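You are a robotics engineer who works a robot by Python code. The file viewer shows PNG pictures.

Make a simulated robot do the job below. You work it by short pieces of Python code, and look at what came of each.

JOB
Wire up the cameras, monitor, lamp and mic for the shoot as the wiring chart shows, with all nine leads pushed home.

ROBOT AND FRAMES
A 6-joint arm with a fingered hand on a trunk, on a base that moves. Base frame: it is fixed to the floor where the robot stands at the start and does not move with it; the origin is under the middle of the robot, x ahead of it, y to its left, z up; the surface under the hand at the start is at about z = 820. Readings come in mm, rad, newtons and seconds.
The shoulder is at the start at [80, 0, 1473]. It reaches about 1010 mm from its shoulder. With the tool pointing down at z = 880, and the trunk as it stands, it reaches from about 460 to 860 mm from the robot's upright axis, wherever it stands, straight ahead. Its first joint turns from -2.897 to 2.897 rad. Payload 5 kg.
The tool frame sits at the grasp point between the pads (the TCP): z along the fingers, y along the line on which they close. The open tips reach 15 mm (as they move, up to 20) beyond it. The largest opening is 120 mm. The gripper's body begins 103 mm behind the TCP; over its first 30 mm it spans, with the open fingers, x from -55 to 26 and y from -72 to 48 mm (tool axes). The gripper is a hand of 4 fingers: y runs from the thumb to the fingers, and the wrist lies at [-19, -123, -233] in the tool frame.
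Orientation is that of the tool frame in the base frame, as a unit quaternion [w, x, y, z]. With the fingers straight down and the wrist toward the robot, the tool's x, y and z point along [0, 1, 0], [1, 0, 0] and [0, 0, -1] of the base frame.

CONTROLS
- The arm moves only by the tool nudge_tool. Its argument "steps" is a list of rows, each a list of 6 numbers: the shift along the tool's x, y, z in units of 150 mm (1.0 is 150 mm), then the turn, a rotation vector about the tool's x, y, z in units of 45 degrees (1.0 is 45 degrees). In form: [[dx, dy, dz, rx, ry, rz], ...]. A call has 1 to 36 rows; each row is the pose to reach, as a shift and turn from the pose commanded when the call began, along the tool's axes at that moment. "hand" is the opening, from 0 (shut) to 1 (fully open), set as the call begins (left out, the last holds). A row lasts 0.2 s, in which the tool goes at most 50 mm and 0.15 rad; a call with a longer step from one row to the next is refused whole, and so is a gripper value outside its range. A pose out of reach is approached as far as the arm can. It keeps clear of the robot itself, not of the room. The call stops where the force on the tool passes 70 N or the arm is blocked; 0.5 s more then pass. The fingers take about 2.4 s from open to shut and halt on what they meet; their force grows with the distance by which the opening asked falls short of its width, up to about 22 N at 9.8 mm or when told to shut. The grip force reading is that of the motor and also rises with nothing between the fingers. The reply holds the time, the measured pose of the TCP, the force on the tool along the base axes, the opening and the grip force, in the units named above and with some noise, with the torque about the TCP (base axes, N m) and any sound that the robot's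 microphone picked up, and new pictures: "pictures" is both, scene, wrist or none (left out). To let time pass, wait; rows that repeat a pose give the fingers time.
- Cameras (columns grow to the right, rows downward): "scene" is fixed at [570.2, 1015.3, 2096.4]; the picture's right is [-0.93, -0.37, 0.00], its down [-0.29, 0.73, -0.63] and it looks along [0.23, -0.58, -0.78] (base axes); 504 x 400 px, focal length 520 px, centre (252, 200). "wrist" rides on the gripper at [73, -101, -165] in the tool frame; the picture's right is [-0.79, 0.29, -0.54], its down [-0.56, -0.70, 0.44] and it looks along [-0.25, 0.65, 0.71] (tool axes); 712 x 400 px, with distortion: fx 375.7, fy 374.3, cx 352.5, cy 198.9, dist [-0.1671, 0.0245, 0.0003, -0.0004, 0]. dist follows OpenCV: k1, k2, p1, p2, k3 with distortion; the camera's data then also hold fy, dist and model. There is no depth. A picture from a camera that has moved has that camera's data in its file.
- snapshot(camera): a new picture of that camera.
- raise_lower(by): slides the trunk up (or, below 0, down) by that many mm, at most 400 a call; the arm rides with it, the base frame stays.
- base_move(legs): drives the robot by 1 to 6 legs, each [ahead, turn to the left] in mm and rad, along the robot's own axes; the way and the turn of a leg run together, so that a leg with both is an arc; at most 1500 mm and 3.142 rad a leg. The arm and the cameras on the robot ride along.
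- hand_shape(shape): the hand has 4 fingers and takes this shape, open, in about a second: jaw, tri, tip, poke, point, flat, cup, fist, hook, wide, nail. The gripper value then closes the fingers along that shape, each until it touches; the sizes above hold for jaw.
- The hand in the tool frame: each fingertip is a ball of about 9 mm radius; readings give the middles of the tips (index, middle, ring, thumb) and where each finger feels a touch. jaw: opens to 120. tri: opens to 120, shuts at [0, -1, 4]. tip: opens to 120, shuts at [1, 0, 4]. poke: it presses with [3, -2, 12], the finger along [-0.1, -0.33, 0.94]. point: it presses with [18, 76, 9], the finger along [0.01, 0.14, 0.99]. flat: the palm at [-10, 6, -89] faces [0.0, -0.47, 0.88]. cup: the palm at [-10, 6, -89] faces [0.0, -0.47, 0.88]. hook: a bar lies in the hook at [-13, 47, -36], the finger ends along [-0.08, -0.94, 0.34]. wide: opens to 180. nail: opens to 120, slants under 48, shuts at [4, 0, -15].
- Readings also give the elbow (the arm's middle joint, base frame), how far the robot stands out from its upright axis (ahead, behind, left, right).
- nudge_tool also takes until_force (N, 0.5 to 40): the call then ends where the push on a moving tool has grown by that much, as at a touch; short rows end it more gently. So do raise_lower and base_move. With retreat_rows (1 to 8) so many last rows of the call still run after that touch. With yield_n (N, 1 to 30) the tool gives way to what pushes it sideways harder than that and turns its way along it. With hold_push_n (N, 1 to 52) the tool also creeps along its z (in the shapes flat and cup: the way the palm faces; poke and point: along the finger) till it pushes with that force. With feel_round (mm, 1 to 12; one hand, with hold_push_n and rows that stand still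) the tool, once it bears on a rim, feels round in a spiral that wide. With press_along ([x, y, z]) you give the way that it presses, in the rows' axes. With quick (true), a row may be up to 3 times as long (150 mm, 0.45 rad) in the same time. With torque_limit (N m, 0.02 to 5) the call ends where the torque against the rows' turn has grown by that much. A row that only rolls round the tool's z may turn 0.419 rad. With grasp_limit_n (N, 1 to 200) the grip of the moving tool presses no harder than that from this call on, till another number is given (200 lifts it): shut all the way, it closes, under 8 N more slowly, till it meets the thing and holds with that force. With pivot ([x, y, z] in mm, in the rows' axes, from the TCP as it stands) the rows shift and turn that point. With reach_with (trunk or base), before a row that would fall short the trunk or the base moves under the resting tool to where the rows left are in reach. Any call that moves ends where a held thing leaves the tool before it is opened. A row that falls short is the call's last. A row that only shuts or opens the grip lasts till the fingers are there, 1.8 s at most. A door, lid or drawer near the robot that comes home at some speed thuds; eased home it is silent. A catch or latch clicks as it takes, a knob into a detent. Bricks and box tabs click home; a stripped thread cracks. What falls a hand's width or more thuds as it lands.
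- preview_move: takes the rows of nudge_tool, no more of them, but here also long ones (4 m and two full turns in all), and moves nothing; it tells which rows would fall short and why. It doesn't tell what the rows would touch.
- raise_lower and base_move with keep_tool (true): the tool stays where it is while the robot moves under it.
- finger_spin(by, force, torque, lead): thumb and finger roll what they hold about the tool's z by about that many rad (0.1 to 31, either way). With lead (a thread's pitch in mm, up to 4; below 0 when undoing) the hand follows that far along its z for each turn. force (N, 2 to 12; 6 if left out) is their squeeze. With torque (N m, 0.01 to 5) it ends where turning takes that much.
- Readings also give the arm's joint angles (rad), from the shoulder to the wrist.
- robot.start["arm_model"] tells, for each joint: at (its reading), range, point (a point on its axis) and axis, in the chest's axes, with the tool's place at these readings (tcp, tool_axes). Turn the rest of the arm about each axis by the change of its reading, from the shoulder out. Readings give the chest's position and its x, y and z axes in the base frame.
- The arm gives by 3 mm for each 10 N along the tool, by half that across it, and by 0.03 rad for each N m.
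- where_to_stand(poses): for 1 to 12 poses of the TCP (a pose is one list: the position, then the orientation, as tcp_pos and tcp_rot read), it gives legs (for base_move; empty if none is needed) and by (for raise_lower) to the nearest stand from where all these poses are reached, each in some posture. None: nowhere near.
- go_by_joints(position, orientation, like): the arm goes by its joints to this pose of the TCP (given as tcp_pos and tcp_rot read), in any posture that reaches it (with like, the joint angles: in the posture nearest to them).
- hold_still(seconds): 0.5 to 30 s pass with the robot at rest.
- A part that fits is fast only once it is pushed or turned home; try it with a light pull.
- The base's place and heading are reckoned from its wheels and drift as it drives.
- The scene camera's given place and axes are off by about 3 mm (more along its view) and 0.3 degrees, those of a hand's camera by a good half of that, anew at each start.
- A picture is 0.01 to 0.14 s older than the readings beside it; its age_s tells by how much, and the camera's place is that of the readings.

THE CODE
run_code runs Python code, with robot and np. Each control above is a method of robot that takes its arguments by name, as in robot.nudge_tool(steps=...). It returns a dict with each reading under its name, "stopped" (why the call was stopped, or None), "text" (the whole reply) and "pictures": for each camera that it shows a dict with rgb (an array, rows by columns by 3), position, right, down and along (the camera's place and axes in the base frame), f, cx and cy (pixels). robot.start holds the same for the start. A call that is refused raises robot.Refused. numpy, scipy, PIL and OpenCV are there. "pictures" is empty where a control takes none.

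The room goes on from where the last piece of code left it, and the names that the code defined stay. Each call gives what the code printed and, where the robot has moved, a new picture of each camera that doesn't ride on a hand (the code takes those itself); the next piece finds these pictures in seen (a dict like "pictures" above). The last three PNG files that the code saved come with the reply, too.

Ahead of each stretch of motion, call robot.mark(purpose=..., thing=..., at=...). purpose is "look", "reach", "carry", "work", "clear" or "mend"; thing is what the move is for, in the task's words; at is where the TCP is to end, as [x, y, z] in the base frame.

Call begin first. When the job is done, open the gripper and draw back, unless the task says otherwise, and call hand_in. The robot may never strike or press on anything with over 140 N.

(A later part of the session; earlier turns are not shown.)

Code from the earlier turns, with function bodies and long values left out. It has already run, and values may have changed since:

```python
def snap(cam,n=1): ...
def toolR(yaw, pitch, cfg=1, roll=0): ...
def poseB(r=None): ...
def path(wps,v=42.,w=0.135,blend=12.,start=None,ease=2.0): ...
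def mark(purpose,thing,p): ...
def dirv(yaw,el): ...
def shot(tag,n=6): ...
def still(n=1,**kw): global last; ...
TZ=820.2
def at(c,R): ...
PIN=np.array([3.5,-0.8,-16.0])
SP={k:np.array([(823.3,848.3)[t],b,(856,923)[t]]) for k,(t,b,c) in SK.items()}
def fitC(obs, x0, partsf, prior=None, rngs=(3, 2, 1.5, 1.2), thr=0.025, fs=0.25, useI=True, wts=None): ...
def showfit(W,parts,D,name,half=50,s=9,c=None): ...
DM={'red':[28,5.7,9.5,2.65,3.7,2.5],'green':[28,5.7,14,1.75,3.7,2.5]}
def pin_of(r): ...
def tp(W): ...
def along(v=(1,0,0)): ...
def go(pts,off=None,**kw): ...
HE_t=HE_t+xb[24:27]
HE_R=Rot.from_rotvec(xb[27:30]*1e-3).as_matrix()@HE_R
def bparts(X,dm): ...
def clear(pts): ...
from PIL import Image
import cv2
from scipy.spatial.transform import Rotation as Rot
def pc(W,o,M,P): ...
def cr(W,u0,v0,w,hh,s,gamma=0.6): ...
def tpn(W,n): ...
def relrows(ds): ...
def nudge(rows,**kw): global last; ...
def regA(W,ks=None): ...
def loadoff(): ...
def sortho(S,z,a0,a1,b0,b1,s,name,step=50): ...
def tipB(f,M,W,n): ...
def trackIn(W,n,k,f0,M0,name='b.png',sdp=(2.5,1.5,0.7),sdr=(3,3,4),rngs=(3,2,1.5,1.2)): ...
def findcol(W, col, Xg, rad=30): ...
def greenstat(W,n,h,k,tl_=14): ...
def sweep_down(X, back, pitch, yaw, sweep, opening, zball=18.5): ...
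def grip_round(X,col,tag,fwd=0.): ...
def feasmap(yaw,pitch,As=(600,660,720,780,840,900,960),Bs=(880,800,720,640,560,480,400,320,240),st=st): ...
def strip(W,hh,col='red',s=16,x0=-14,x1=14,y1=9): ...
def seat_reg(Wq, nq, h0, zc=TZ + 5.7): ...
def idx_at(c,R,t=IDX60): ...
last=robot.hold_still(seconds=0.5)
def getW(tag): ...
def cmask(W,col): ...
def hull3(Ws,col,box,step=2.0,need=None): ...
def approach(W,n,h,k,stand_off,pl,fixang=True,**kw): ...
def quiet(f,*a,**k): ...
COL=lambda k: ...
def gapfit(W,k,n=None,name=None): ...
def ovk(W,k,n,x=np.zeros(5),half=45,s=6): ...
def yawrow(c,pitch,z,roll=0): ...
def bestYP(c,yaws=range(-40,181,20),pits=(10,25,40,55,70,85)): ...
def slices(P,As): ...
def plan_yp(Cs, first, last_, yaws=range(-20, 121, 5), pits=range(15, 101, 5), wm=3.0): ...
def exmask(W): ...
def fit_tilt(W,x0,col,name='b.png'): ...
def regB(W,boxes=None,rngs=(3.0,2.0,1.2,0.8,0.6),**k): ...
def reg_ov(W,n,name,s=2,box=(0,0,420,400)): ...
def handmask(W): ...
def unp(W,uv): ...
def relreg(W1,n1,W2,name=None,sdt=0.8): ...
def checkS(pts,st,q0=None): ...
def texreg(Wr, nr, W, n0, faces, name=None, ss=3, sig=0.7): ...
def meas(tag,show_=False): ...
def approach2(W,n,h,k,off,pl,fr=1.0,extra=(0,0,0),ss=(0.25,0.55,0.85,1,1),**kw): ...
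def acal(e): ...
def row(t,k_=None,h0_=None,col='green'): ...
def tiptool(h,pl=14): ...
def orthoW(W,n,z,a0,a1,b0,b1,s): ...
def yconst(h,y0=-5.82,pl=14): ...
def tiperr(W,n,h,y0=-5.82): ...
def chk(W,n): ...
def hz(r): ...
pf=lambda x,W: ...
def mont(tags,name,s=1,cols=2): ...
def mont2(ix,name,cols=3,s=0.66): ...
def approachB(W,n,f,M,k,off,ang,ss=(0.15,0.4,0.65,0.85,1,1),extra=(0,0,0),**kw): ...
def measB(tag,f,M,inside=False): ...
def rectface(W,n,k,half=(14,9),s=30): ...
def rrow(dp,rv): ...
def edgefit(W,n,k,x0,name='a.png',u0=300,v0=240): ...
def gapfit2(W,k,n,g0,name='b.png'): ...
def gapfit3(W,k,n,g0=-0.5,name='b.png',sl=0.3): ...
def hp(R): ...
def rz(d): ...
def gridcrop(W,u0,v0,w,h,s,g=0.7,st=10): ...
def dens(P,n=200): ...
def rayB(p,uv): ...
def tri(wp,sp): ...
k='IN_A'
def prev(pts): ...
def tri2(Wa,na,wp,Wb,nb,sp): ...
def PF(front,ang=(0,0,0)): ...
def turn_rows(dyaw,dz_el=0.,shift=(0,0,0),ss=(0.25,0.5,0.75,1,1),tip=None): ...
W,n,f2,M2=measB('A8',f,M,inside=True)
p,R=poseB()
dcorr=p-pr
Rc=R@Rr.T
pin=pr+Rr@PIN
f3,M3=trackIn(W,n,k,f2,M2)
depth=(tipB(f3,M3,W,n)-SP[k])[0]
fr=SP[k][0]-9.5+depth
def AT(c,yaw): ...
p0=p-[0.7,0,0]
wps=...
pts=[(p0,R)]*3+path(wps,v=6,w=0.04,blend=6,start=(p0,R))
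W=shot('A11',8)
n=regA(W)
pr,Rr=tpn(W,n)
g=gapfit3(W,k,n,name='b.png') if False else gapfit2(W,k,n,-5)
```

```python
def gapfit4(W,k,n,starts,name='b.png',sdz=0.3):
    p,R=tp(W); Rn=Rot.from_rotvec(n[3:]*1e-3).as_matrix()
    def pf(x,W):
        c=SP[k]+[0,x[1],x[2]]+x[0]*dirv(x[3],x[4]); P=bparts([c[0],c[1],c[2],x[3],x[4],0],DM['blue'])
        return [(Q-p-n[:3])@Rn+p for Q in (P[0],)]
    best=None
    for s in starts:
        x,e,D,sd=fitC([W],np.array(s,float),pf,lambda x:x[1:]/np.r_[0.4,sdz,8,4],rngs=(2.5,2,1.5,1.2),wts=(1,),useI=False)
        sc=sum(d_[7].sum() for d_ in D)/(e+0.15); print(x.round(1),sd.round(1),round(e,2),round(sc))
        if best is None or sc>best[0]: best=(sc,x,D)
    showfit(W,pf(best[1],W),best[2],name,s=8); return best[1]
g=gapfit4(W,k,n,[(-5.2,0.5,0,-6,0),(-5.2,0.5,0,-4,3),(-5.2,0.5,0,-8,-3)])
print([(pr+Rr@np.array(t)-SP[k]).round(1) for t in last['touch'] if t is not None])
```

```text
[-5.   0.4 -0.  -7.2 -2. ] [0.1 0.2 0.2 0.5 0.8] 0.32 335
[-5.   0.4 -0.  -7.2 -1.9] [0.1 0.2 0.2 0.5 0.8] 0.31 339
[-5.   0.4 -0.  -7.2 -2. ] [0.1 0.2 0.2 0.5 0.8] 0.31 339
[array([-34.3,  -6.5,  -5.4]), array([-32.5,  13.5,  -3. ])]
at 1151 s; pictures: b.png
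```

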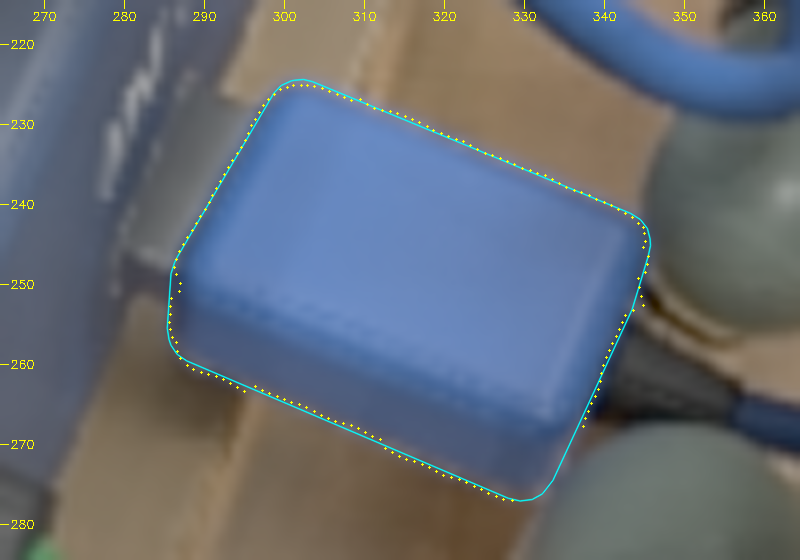

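```python
mark('work','push the blue plug home in SWITCHER IN A',poseB()[0]+[6,-4,0])
nudge(relrows([[0,-1.2,0],[0,-2.6,-0.2],[0,-3.8,-0.4],[0,-4.2,-0.4],[0,-4.2,-0.4]]),hand=0,grasp_limit_n=12,hold_push_n=3.5,press_along=along())
W=shot('A12',8); n=regA(W)
pr,Rr=tpn(W,n); print('pinch',(pr+Rr@pin_of(last)-SP[k]).round(1))
g=gapfit4(W,k,n,[(-5,0.3,0,-1,-1),(-5,0.3,0,-4,0)])
print([(pr+Rr@np.array(t)-SP[k]).round(1) for t in last['touch'] if t is not None])
Image.fromarray(cr(W,230,150,200,170,5,0.7)).save('a.png')
```

```text
t 1152.4 p [787.2 529.6 843.7] F [-4.1 -1.   0.1] w 5.8 gf 7.9 stop 
   | touch: [[8.2, 5.9, -4.6], -, -, [7.3, -13.0, -5.1]]
reg [-1.8  1.1 -0.1 -0.5  1.7  2.9] sd [0.05 0.1  0.16] 0.24 254 []
pinch [-41.   -1.2   1.5]
[-5.1  0.6  0.7 -0.6  0.3] [0.1 0.4 0.6 0.6 1. ] 0.21 451
[-5.2  0.2  0.  -2.1 -2.5] [0.1 0.2 0.2 0.4 0.7] 0.21 449
[array([-32.9,  -9.3,  -5.8]), array([-32.6,   9.6,  -5.7])]
at 1152 s; pictures: scene, b.png, a.png
```

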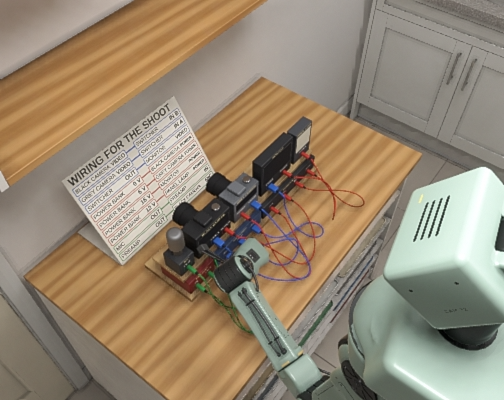

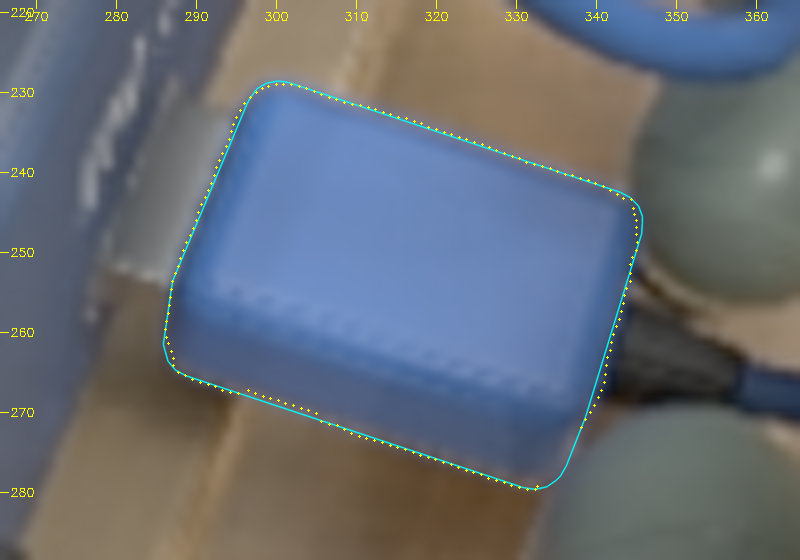

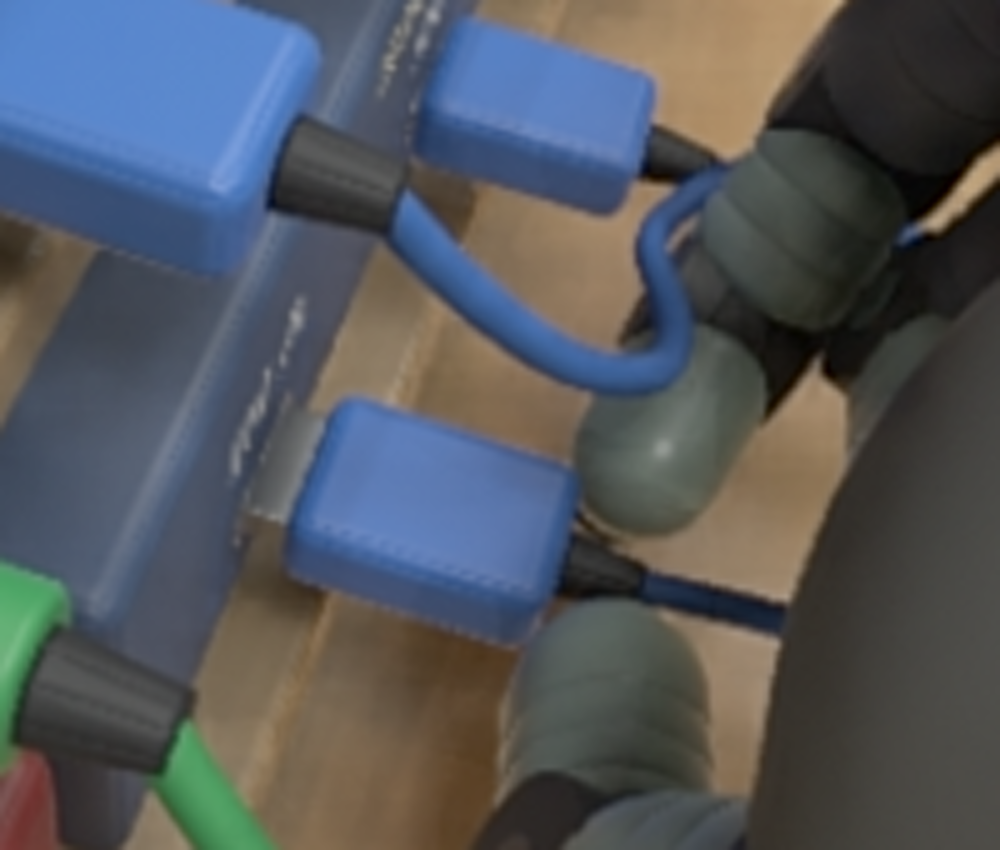

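```python
still(9,hand=0,grasp_limit_n=14,hold_push_n=17,press_along=along())
W=shot('A13',8); n=regA(W)
pr,Rr=tpn(W,n); pin=(pr+Rr@pin_of(last)-SP[k]); print('pinch',pin.round(1))
g=gapfit4(W,k,n,[(-0.3,0.3,0,-1,-1),(-2.5,0.3,0,0,0),(-4.5,0.3,0,0,0)])
print([(pr+Rr@np.array(t)-SP[k]).round(1) for t in last['touch'] if t is not None])
Image.fromarray(cr(W,230,150,200,170,5,0.7)).save('a.png')
```

```text
t 1154.3 p [791.7 528.5 844.4] F [-15.9  -0.4   0.3] w 6.4 gf 14.0 stop 
   | mean F [-11.   -2.1   0. ]
   | touch: [[7.8, 6.8, -7.2], -, -, [5.0, -11.8, -7.1]]
   | heard: snap
reg [-0.5  1.  -0.8 -0.6  2.4  0.9] sd [0.05 0.1  0.17] 0.28 262 []
pinch [-34.8  -2.4   1. ]
[-1.   0.8  0.8  2.1 -0.8] [0.1 0.3 0.6 0.8 1.3] 0.23 405
[-1.2  0.5  0.3  0.1 -4.4] [0.1 0.4 0.6 0.7 1.1] 0.22 377
[-3.3  0.5  0.4 -0.3 -5. ] [0.2 0.5 0.8 1.4 2.4] 0.23 306
[array([-28.5, -11.3,  -3.6]), array([-29.7,   7.4,  -4.7])]
at 1154 s; pictures: scene, b.png, a.png
```

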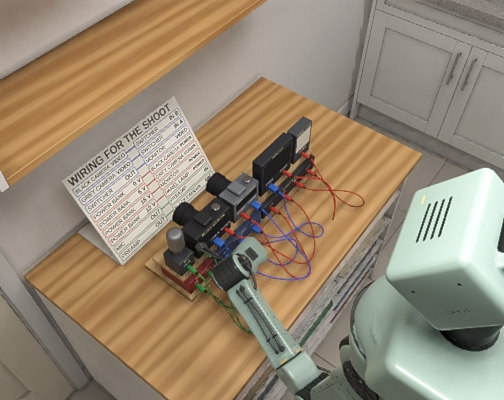

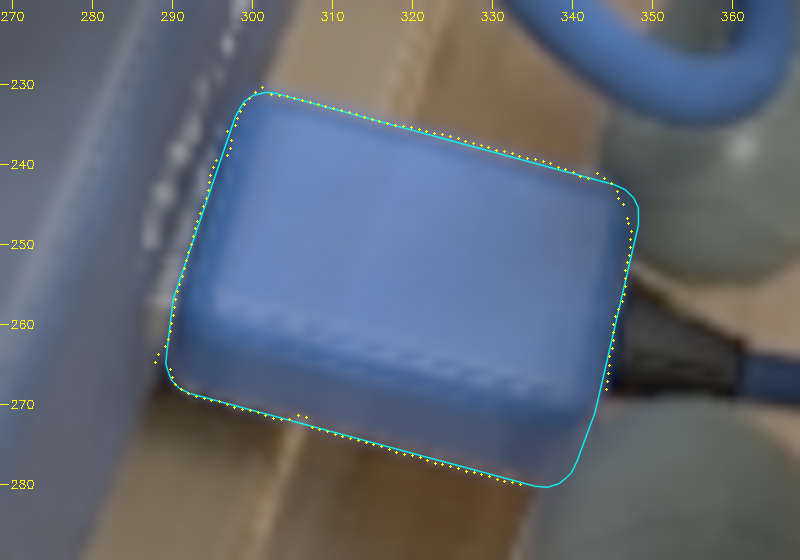

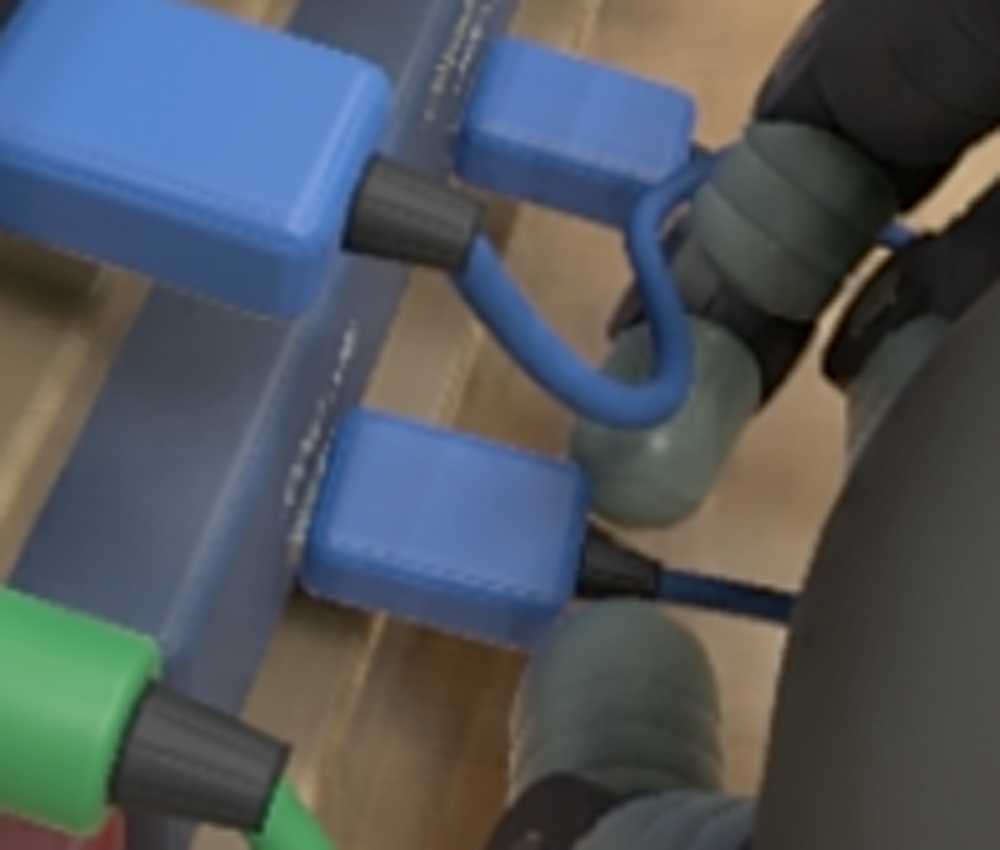

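```python
for kk,nm in [('IN_A','a.png'),('IN_B','b.png'),('BC_VID','c.png')]:
    try: gapfit3(W,kk,n,name=nm)
    except Exception as e: print(kk,e)
```

```text
IN_A [-0.8  0.1 -0.   1.7 -0.3] [0.1 0.1 0.1 0.5 0.7] 0.27 163
IN_B [-0.8 -0.  -0.   0.2  1. ] [0.1 0.1 0.1 0.5 0.7] 0.34 137
BC_VID [-0.1  0.6 -0.1 -0.4  0.2] [0.1 0.2 0.2 0.3 0.4] 0.23 280
at 1154 s; pictures: a.png, b.png, c.png
```

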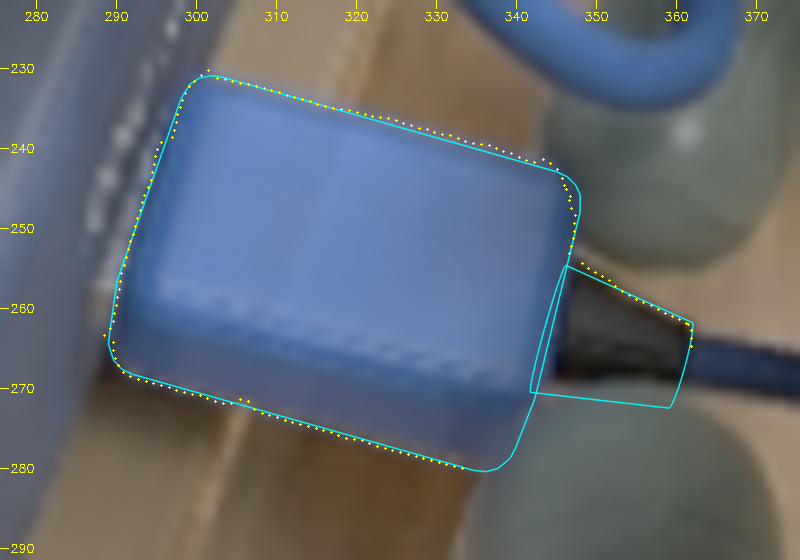

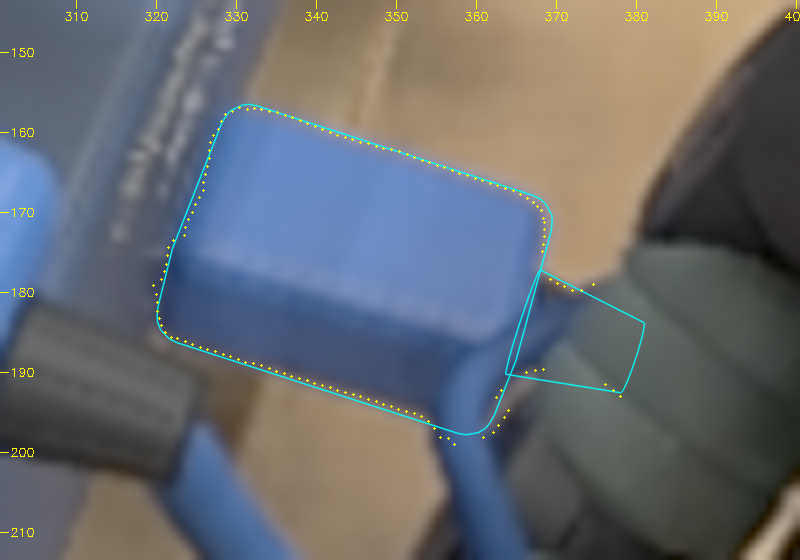

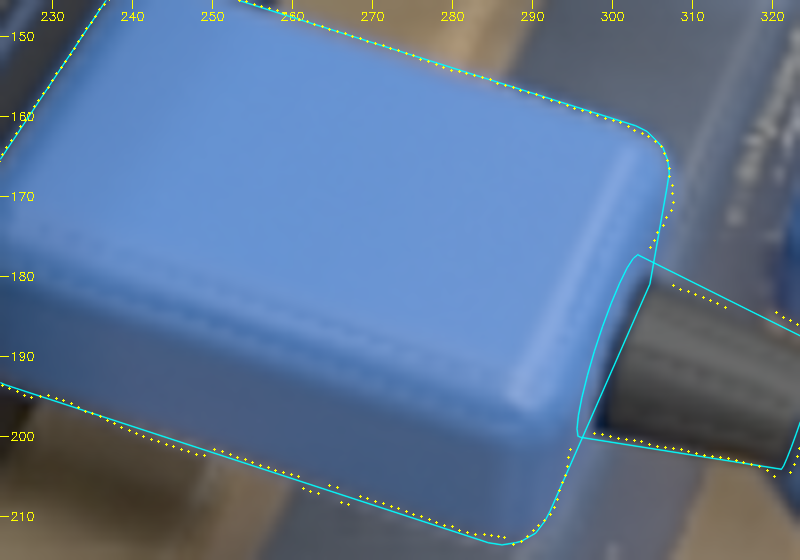

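```python
p,R=poseB(); pr,Rr=tpn(W,n); dcorr=p-pr; Rc=R@Rr.T
p0=p-[1.5,0,0]
wps=[AT([775,533,861],-4),AT([745,541,868],-2),AT([708,549,876],0)]
pts=[(p0,R)]*2+path(wps,v=14,w=0.05,blend=10,start=(p0,R))
mark('clear','blue lead at SWITCHER IN A',pts[-1][0])
go(pts,off=loadoff(),hand=26/120)
W=shot('relA',10); n=regA(W)
Image.fromarray(cv2.resize(cr(W,0,0,712,400,1,0.75),None,fx=2,fy=2,interpolation=cv2.INTER_CUBIC)).save('a.png')
for kk in ['IN_A','IN_B','SW_OUT','BC_VID','BC_PWR','BC_MIC','PRE_OUT']:
    try: gapfit3(W,kk,n,name='b.png')
    except Exception as e: print(kk,e)
S=snap('scene',8); im=sortho(S,TZ+5,540,900,330,770,2.4,'c.png')
```

```text
t 1156.5 p [707.6 546.9 862.2] F [-0.1  0.2  0.1] w 28.1 gf 0.1 stop 
reg [ 0.6  0.6 -0.3 -1.6  2.6  1.3] sd [0.13 0.17 0.19] 0.18 244 []
IN_A [-0.5  0.  -0.   1.1 -0.5] [0.1 0.  0.1 0.6 0.9] 0.18 157
IN_B [-0.4 -0.   0.   0.5 -0.2] [0.1 0.1 0.  0.6 0.5] 0.17 136
SW_OUT [-0.3 -0.   0.   1.  -0.4] [0.2 0.1 0.1 1.1 0.8] 0.17 114
BC_VID [ 0.1  0.4 -0.1 -0.4  0.4] [0.3 0.2 0.2 0.4 0.5] 0.2 186
BC_PWR [-0.2 -0.   0.2  0.8 -0.1] [0.2 0.1 0.2 0.7 0.4] 0.28 141
BC_MIC [0.3 0.1 0.  0.6 2.4] [0.2 0.1 0.2 0.5 0.9] 0.45 173
PRE_OUT [ 0.1 -0.   0.   0.  -0. ] [0.1 0.1 0.1 0.2 0.4] 0.21 164
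at 1156 s; pictures: scene, a.png, b.png, c.png
```

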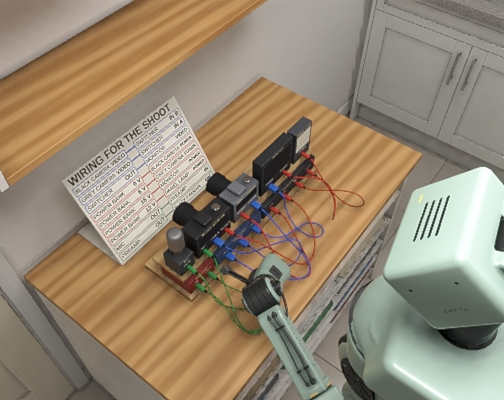

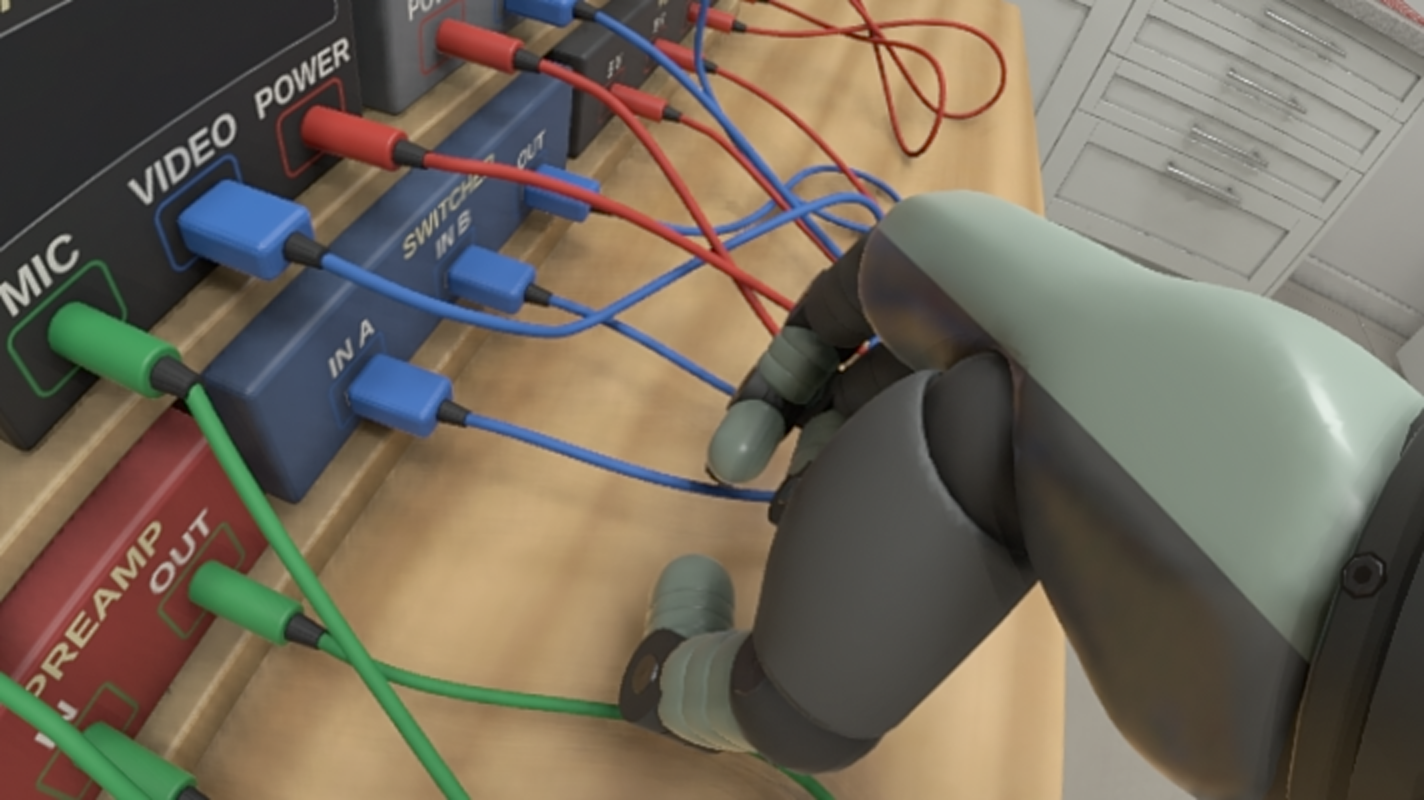

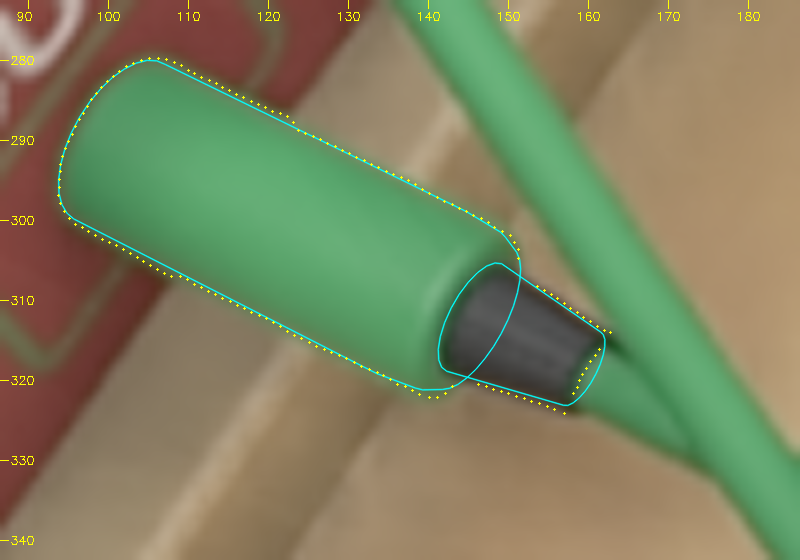

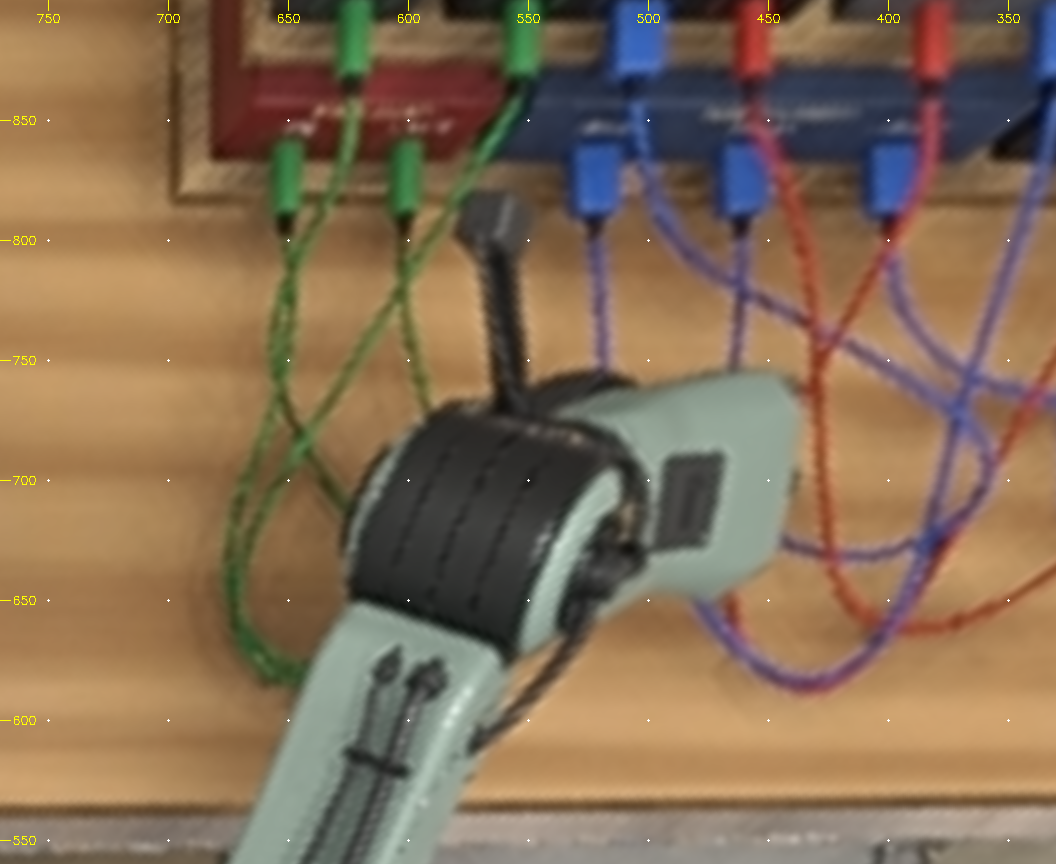

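```python
poly=np.array([(270,400),(285,345),(330,320),(365,290),(372,240),(380,215),(362,195),(365,175),(395,150),(425,115),(455,92),(500,95),(580,132),(640,143),(712,185),(712,400)],np.int32)
mk=np.zeros((400,712),np.uint8); cv2.fillPoly(mk,[poly],1); mk=cv2.dilate(mk,np.ones((13,13),np.uint8))
res=[]
for a in (715,735):
  for b in (560,600,640):
    for z in (980,1020,1060):
      for yaw in (-10,0,10,20,30):
        for pit in (22,32,42):
            Rg=toolR(yaw,pit); pp=np.array([a,b,z])-Rg@PIN; o=pp+Rg@HE_t; Mc=Rg@HE_R
            cnt=0;ds=[]
            for kk in SP:
                uv=pc(W,o,Mc,np.array([SP[kk],SP[kk]-[36,0,0]])); c=(SP[kk]-o)@Mc
                ok=c[2]>0 and (c[0]**2+c[1]**2)<2*c[2]**2 and all(5<u<707 and 5<v<395 and not mk[int(v),int(u)] for u,v in uv)
                cnt+=ok; ds.append(np.linalg.norm(c))
            res.append((cnt,-round(max(ds)),a,b,z,yaw,pit))
res.sort(reverse=True); print(*res[:12],sep='\n')
```

```text
(18, -619, 715, 560, 980, 10, 22)
(18, -652, 735, 600, 980, 0, 32)
(18, -654, 715, 600, 980, 10, 22)
(18, -655, 715, 600, 980, 0, 32)
(18, -667, 735, 600, 1020, 0, 22)
(18, -670, 715, 600, 1020, 0, 22)
(18, -672, 715, 600, 1020, 10, 22)
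(18, -689, 715, 640, 980, 10, 22)
(18, -689, 715, 640, 980, -10, 32)
(18, -690, 715, 600, 1060, 0, 22)
(18, -691, 715, 640, 980, 0, 32)
(18, -697, 735, 640, 1020, -10, 22)
at 1156 s; pictures: none, as the robot has not moved
```

```python
p,R=poseB()
wps=[at([711,560,935],toolR(1,22.5)),at([718,600,1025],toolR(5,22))]
pts=path(wps,v=30,w=0.08,blend=12,ease=1.2)
print(len(pts)); clear(pts)
mark('clear','the wired rack',pts[-1][0])
go(pts,hand=1.0)
W=shot('final',24); n=regA(W)
Image.fromarray(cv2.resize(cr(W,0,0,712,400,1,0.75),None,fx=2,fy=2,interpolation=cv2.INTER_CUBIC)).save('a.png')
for kk in SP:
    try: gapfit3(W,kk,n,name='g.png')
    except Exception as e: print(kk,e)
S=snap('scene',24); im=sortho(S,TZ+5,540,1000,40,740,1.9,'c.png')
Image.fromarray(cr(S,50,90,180,180,6,0.9)).save('b.png')
```

```text
6
clearance cam, wrist, body [130. 208. 150.] at rows [0 0 1]
t 1158.1 p [ 723.6  600.9 1007.7] F [ 0.3  0.3 -0.5] w 107.9 gf 0.1 stop 
reg [-1.1  0.5 -1.7 -4.7  4.4  1.4] sd [0.11 0.08 0.18] 0.22 662 []
PRE_IN [-0.3 -0.5  0.   0.2 -0. ] [0.1 0.1 0.1 0.4 0.4] 0.11 100
PRE_OUT [-0.3 -0.3  0.   0.  -0. ] [0.1 0.1 0.1 0.3 0.3] 0.06 95
IN_A [-0.5 -0.  -0.   1.7 -0.1] [0.2 0.1 0.1 0.5 0.4] 0.23 99
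IN_B [-0.6 -0.   0.   0.5 -0.2] [0.2 0.1 0.1 0.6 0.6] 0.26 88
SW_OUT [-0.4 -0.   0.   0.4 -0.2] [0.3 0.1 0.1 0.8 0.7] 0.28 81
5V [-0.5  0.  -0.  -0.2  0.3] [0.3 0.1 0.1 0.6 0.7] 0.12 58
9V [-0.4  0.  -0.  -0.2  1.1] [0.4 0.1 0.1 0.7 1. ] 0.19 55
12V [-0.5 -0.   0.1  0.1 -0.5] [0.5 0.1 0.2 0.5 0.9] 0.24 52
15V [-0.2 -0.   0.  -0.   0. ] [0.5 0.1 0.1 0.3 0.3] 0.11 48
MIC_OUT [-0.4  0.  -0.  -0.9 -0. ] [0.1 0.1 0.1 0.3 0.3] 0.17 122
BC_MIC [-0.3  0.1 -0.  -1.4  0.1] [0.1 0.1 0.1 0.6 0.4] 0.18 104
BC_VID [-0.4  0.5 -0.  -1.3  0.1] [0.1 0.2 0.1 0.6 0.4] 0.15 117
BC_PWR [-0.4 -0.   0.   0.3 -0.2] [0.2 0.1 0.1 0.5 0.6] 0.16 91
GC_PWR [-0.9  0.1 -0.  -2.   0.4] [0.3 0.2 0.1 1.5 1.3] 0.2 81
GC_VID [-0.5  0.  -0.  -0.7  3.4] [0.3 0.1 0.1 2.2 1.9] 0.19 85
MON_VID [-0.8  0.  -0.  -0.1  1.9] [0.2 0.1 0.1 0.5 0.6] 0.16 72
MON_PWR [-0.6  0.  -0.  -0.1  0.1] [0.3 0.1 0.1 0.4 0.4] 0.15 54
LAMP [-0.3  0.  -0.  -0.1  0.8] [0.5 0.1 0.1 0.4 0.7] 0.13 52
at 1166 s; pictures: scene, g.png, c.png, b.png
```

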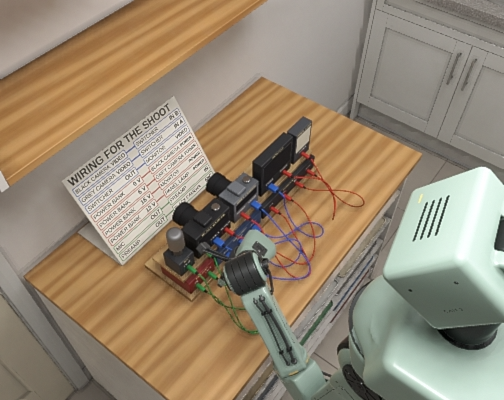

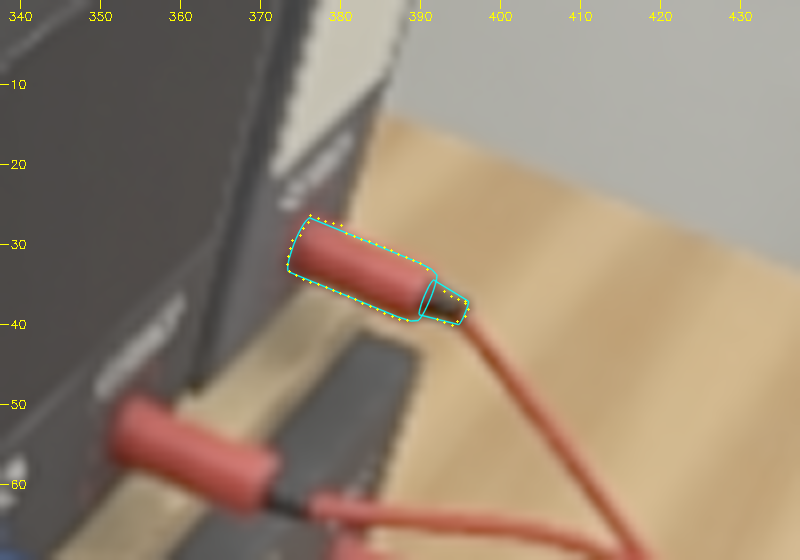

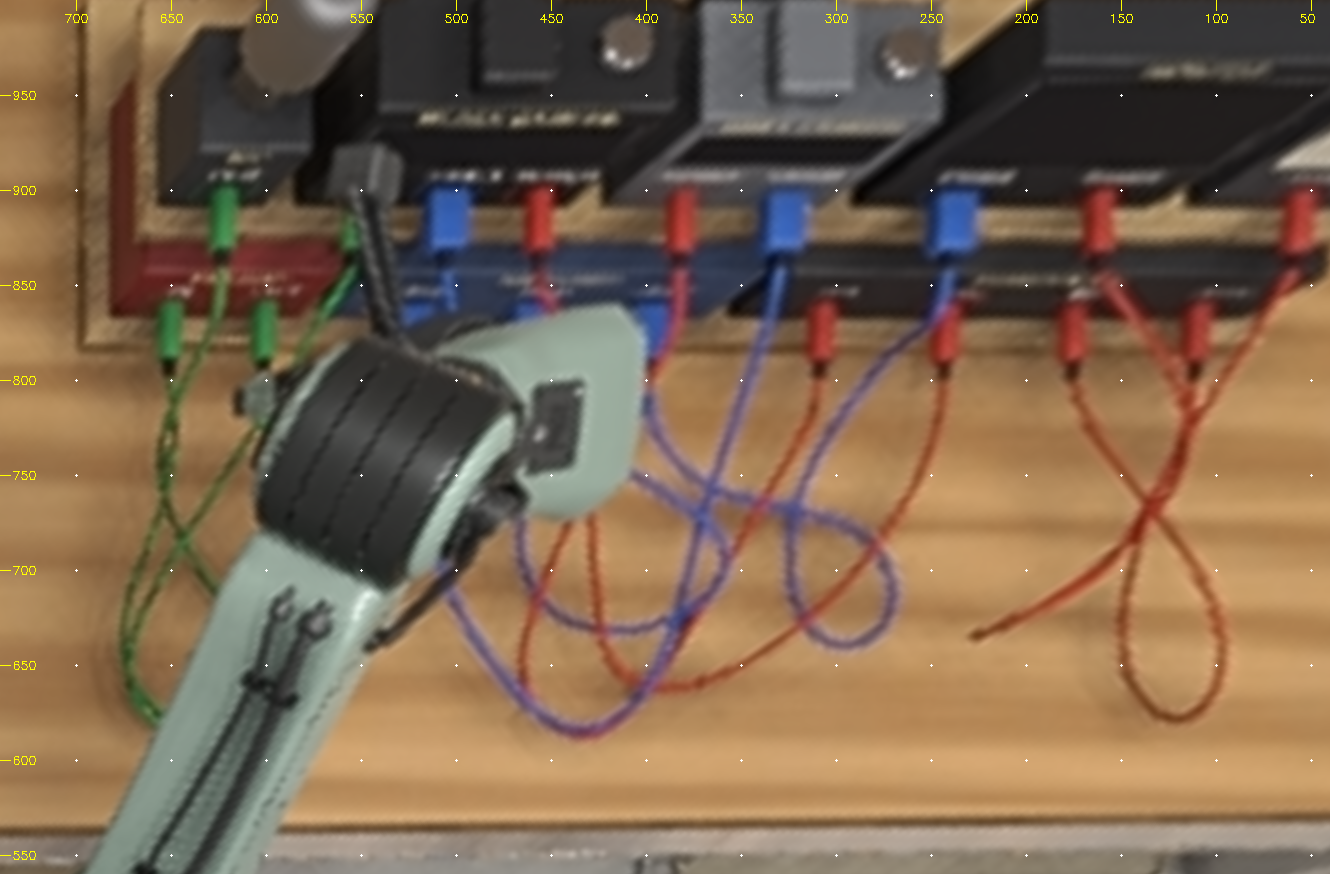

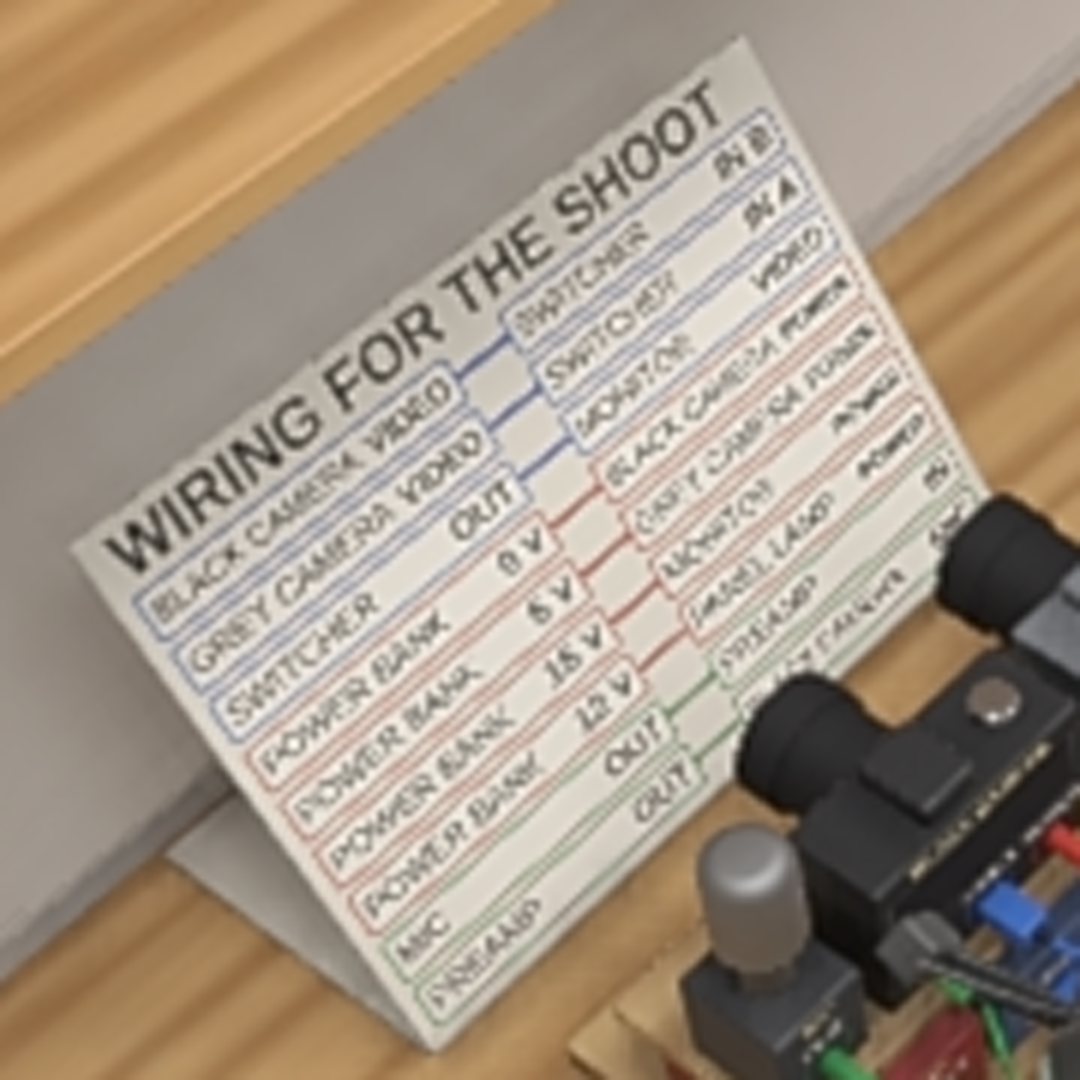

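```python
r=robot.snapshot(camera='wrist'); print({k_:r.get(k_) for k_ in('width','touch','contact_force','tcp_pos')})
W2=snap('wrist',8)
Image.fromarray(cv2.resize(cr(W2,0,0,712,400,1,0.75),None,fx=2.2,fy=2.2,interpolation=cv2.INTER_CUBIC)).save('a.png')
```

```text
{'width': None, 'touch': None, 'contact_force': None, 'tcp_pos': None}
at 1169 s; pictures: a.png
```

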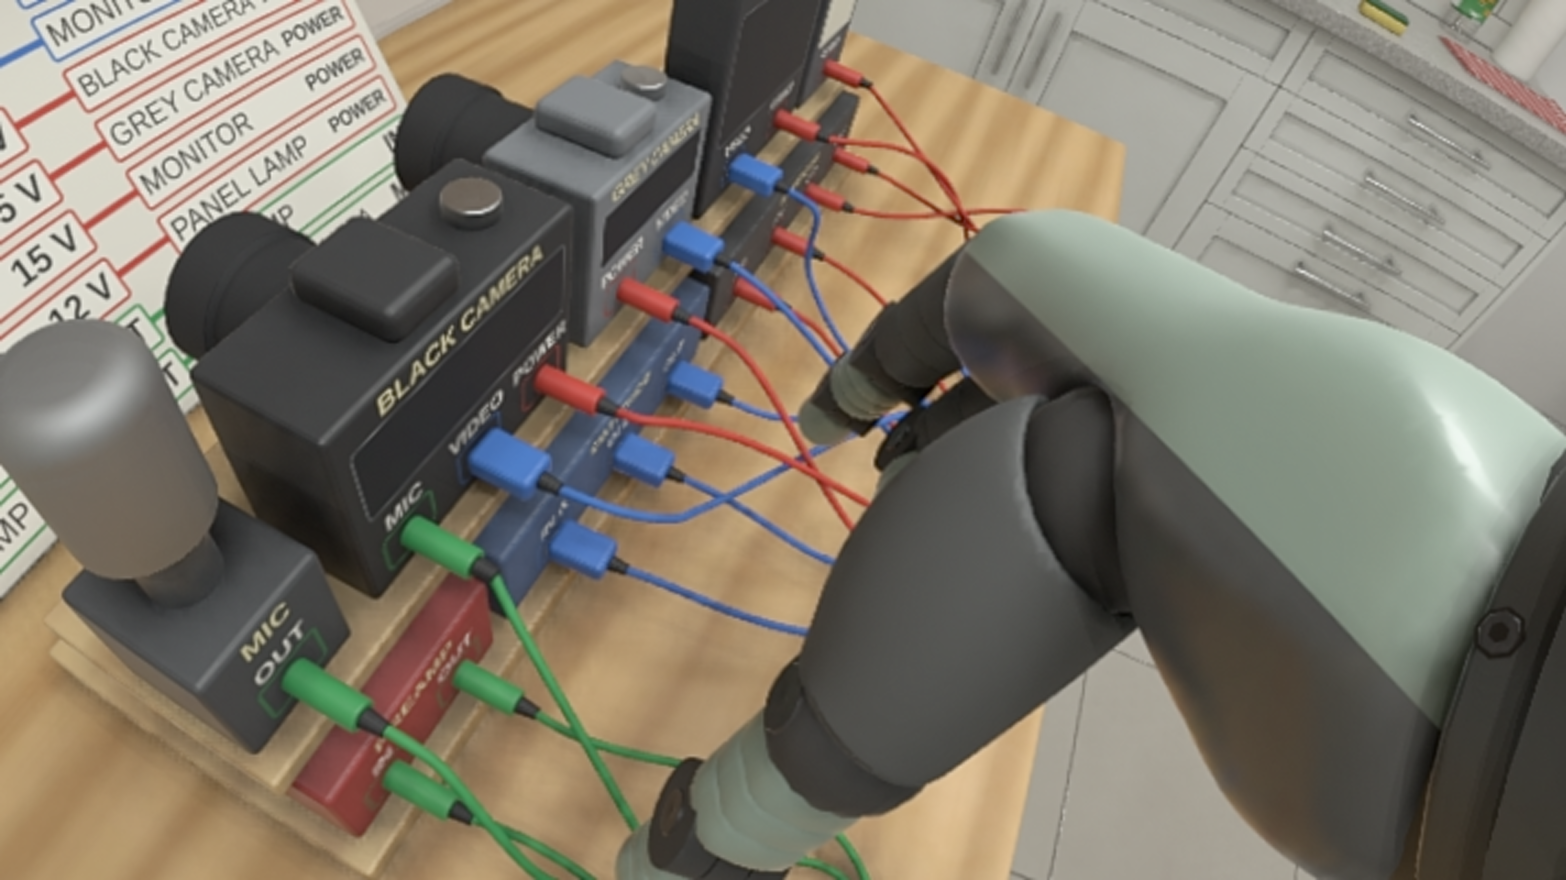

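Request:
hand_in()

```text
Handed in.
```

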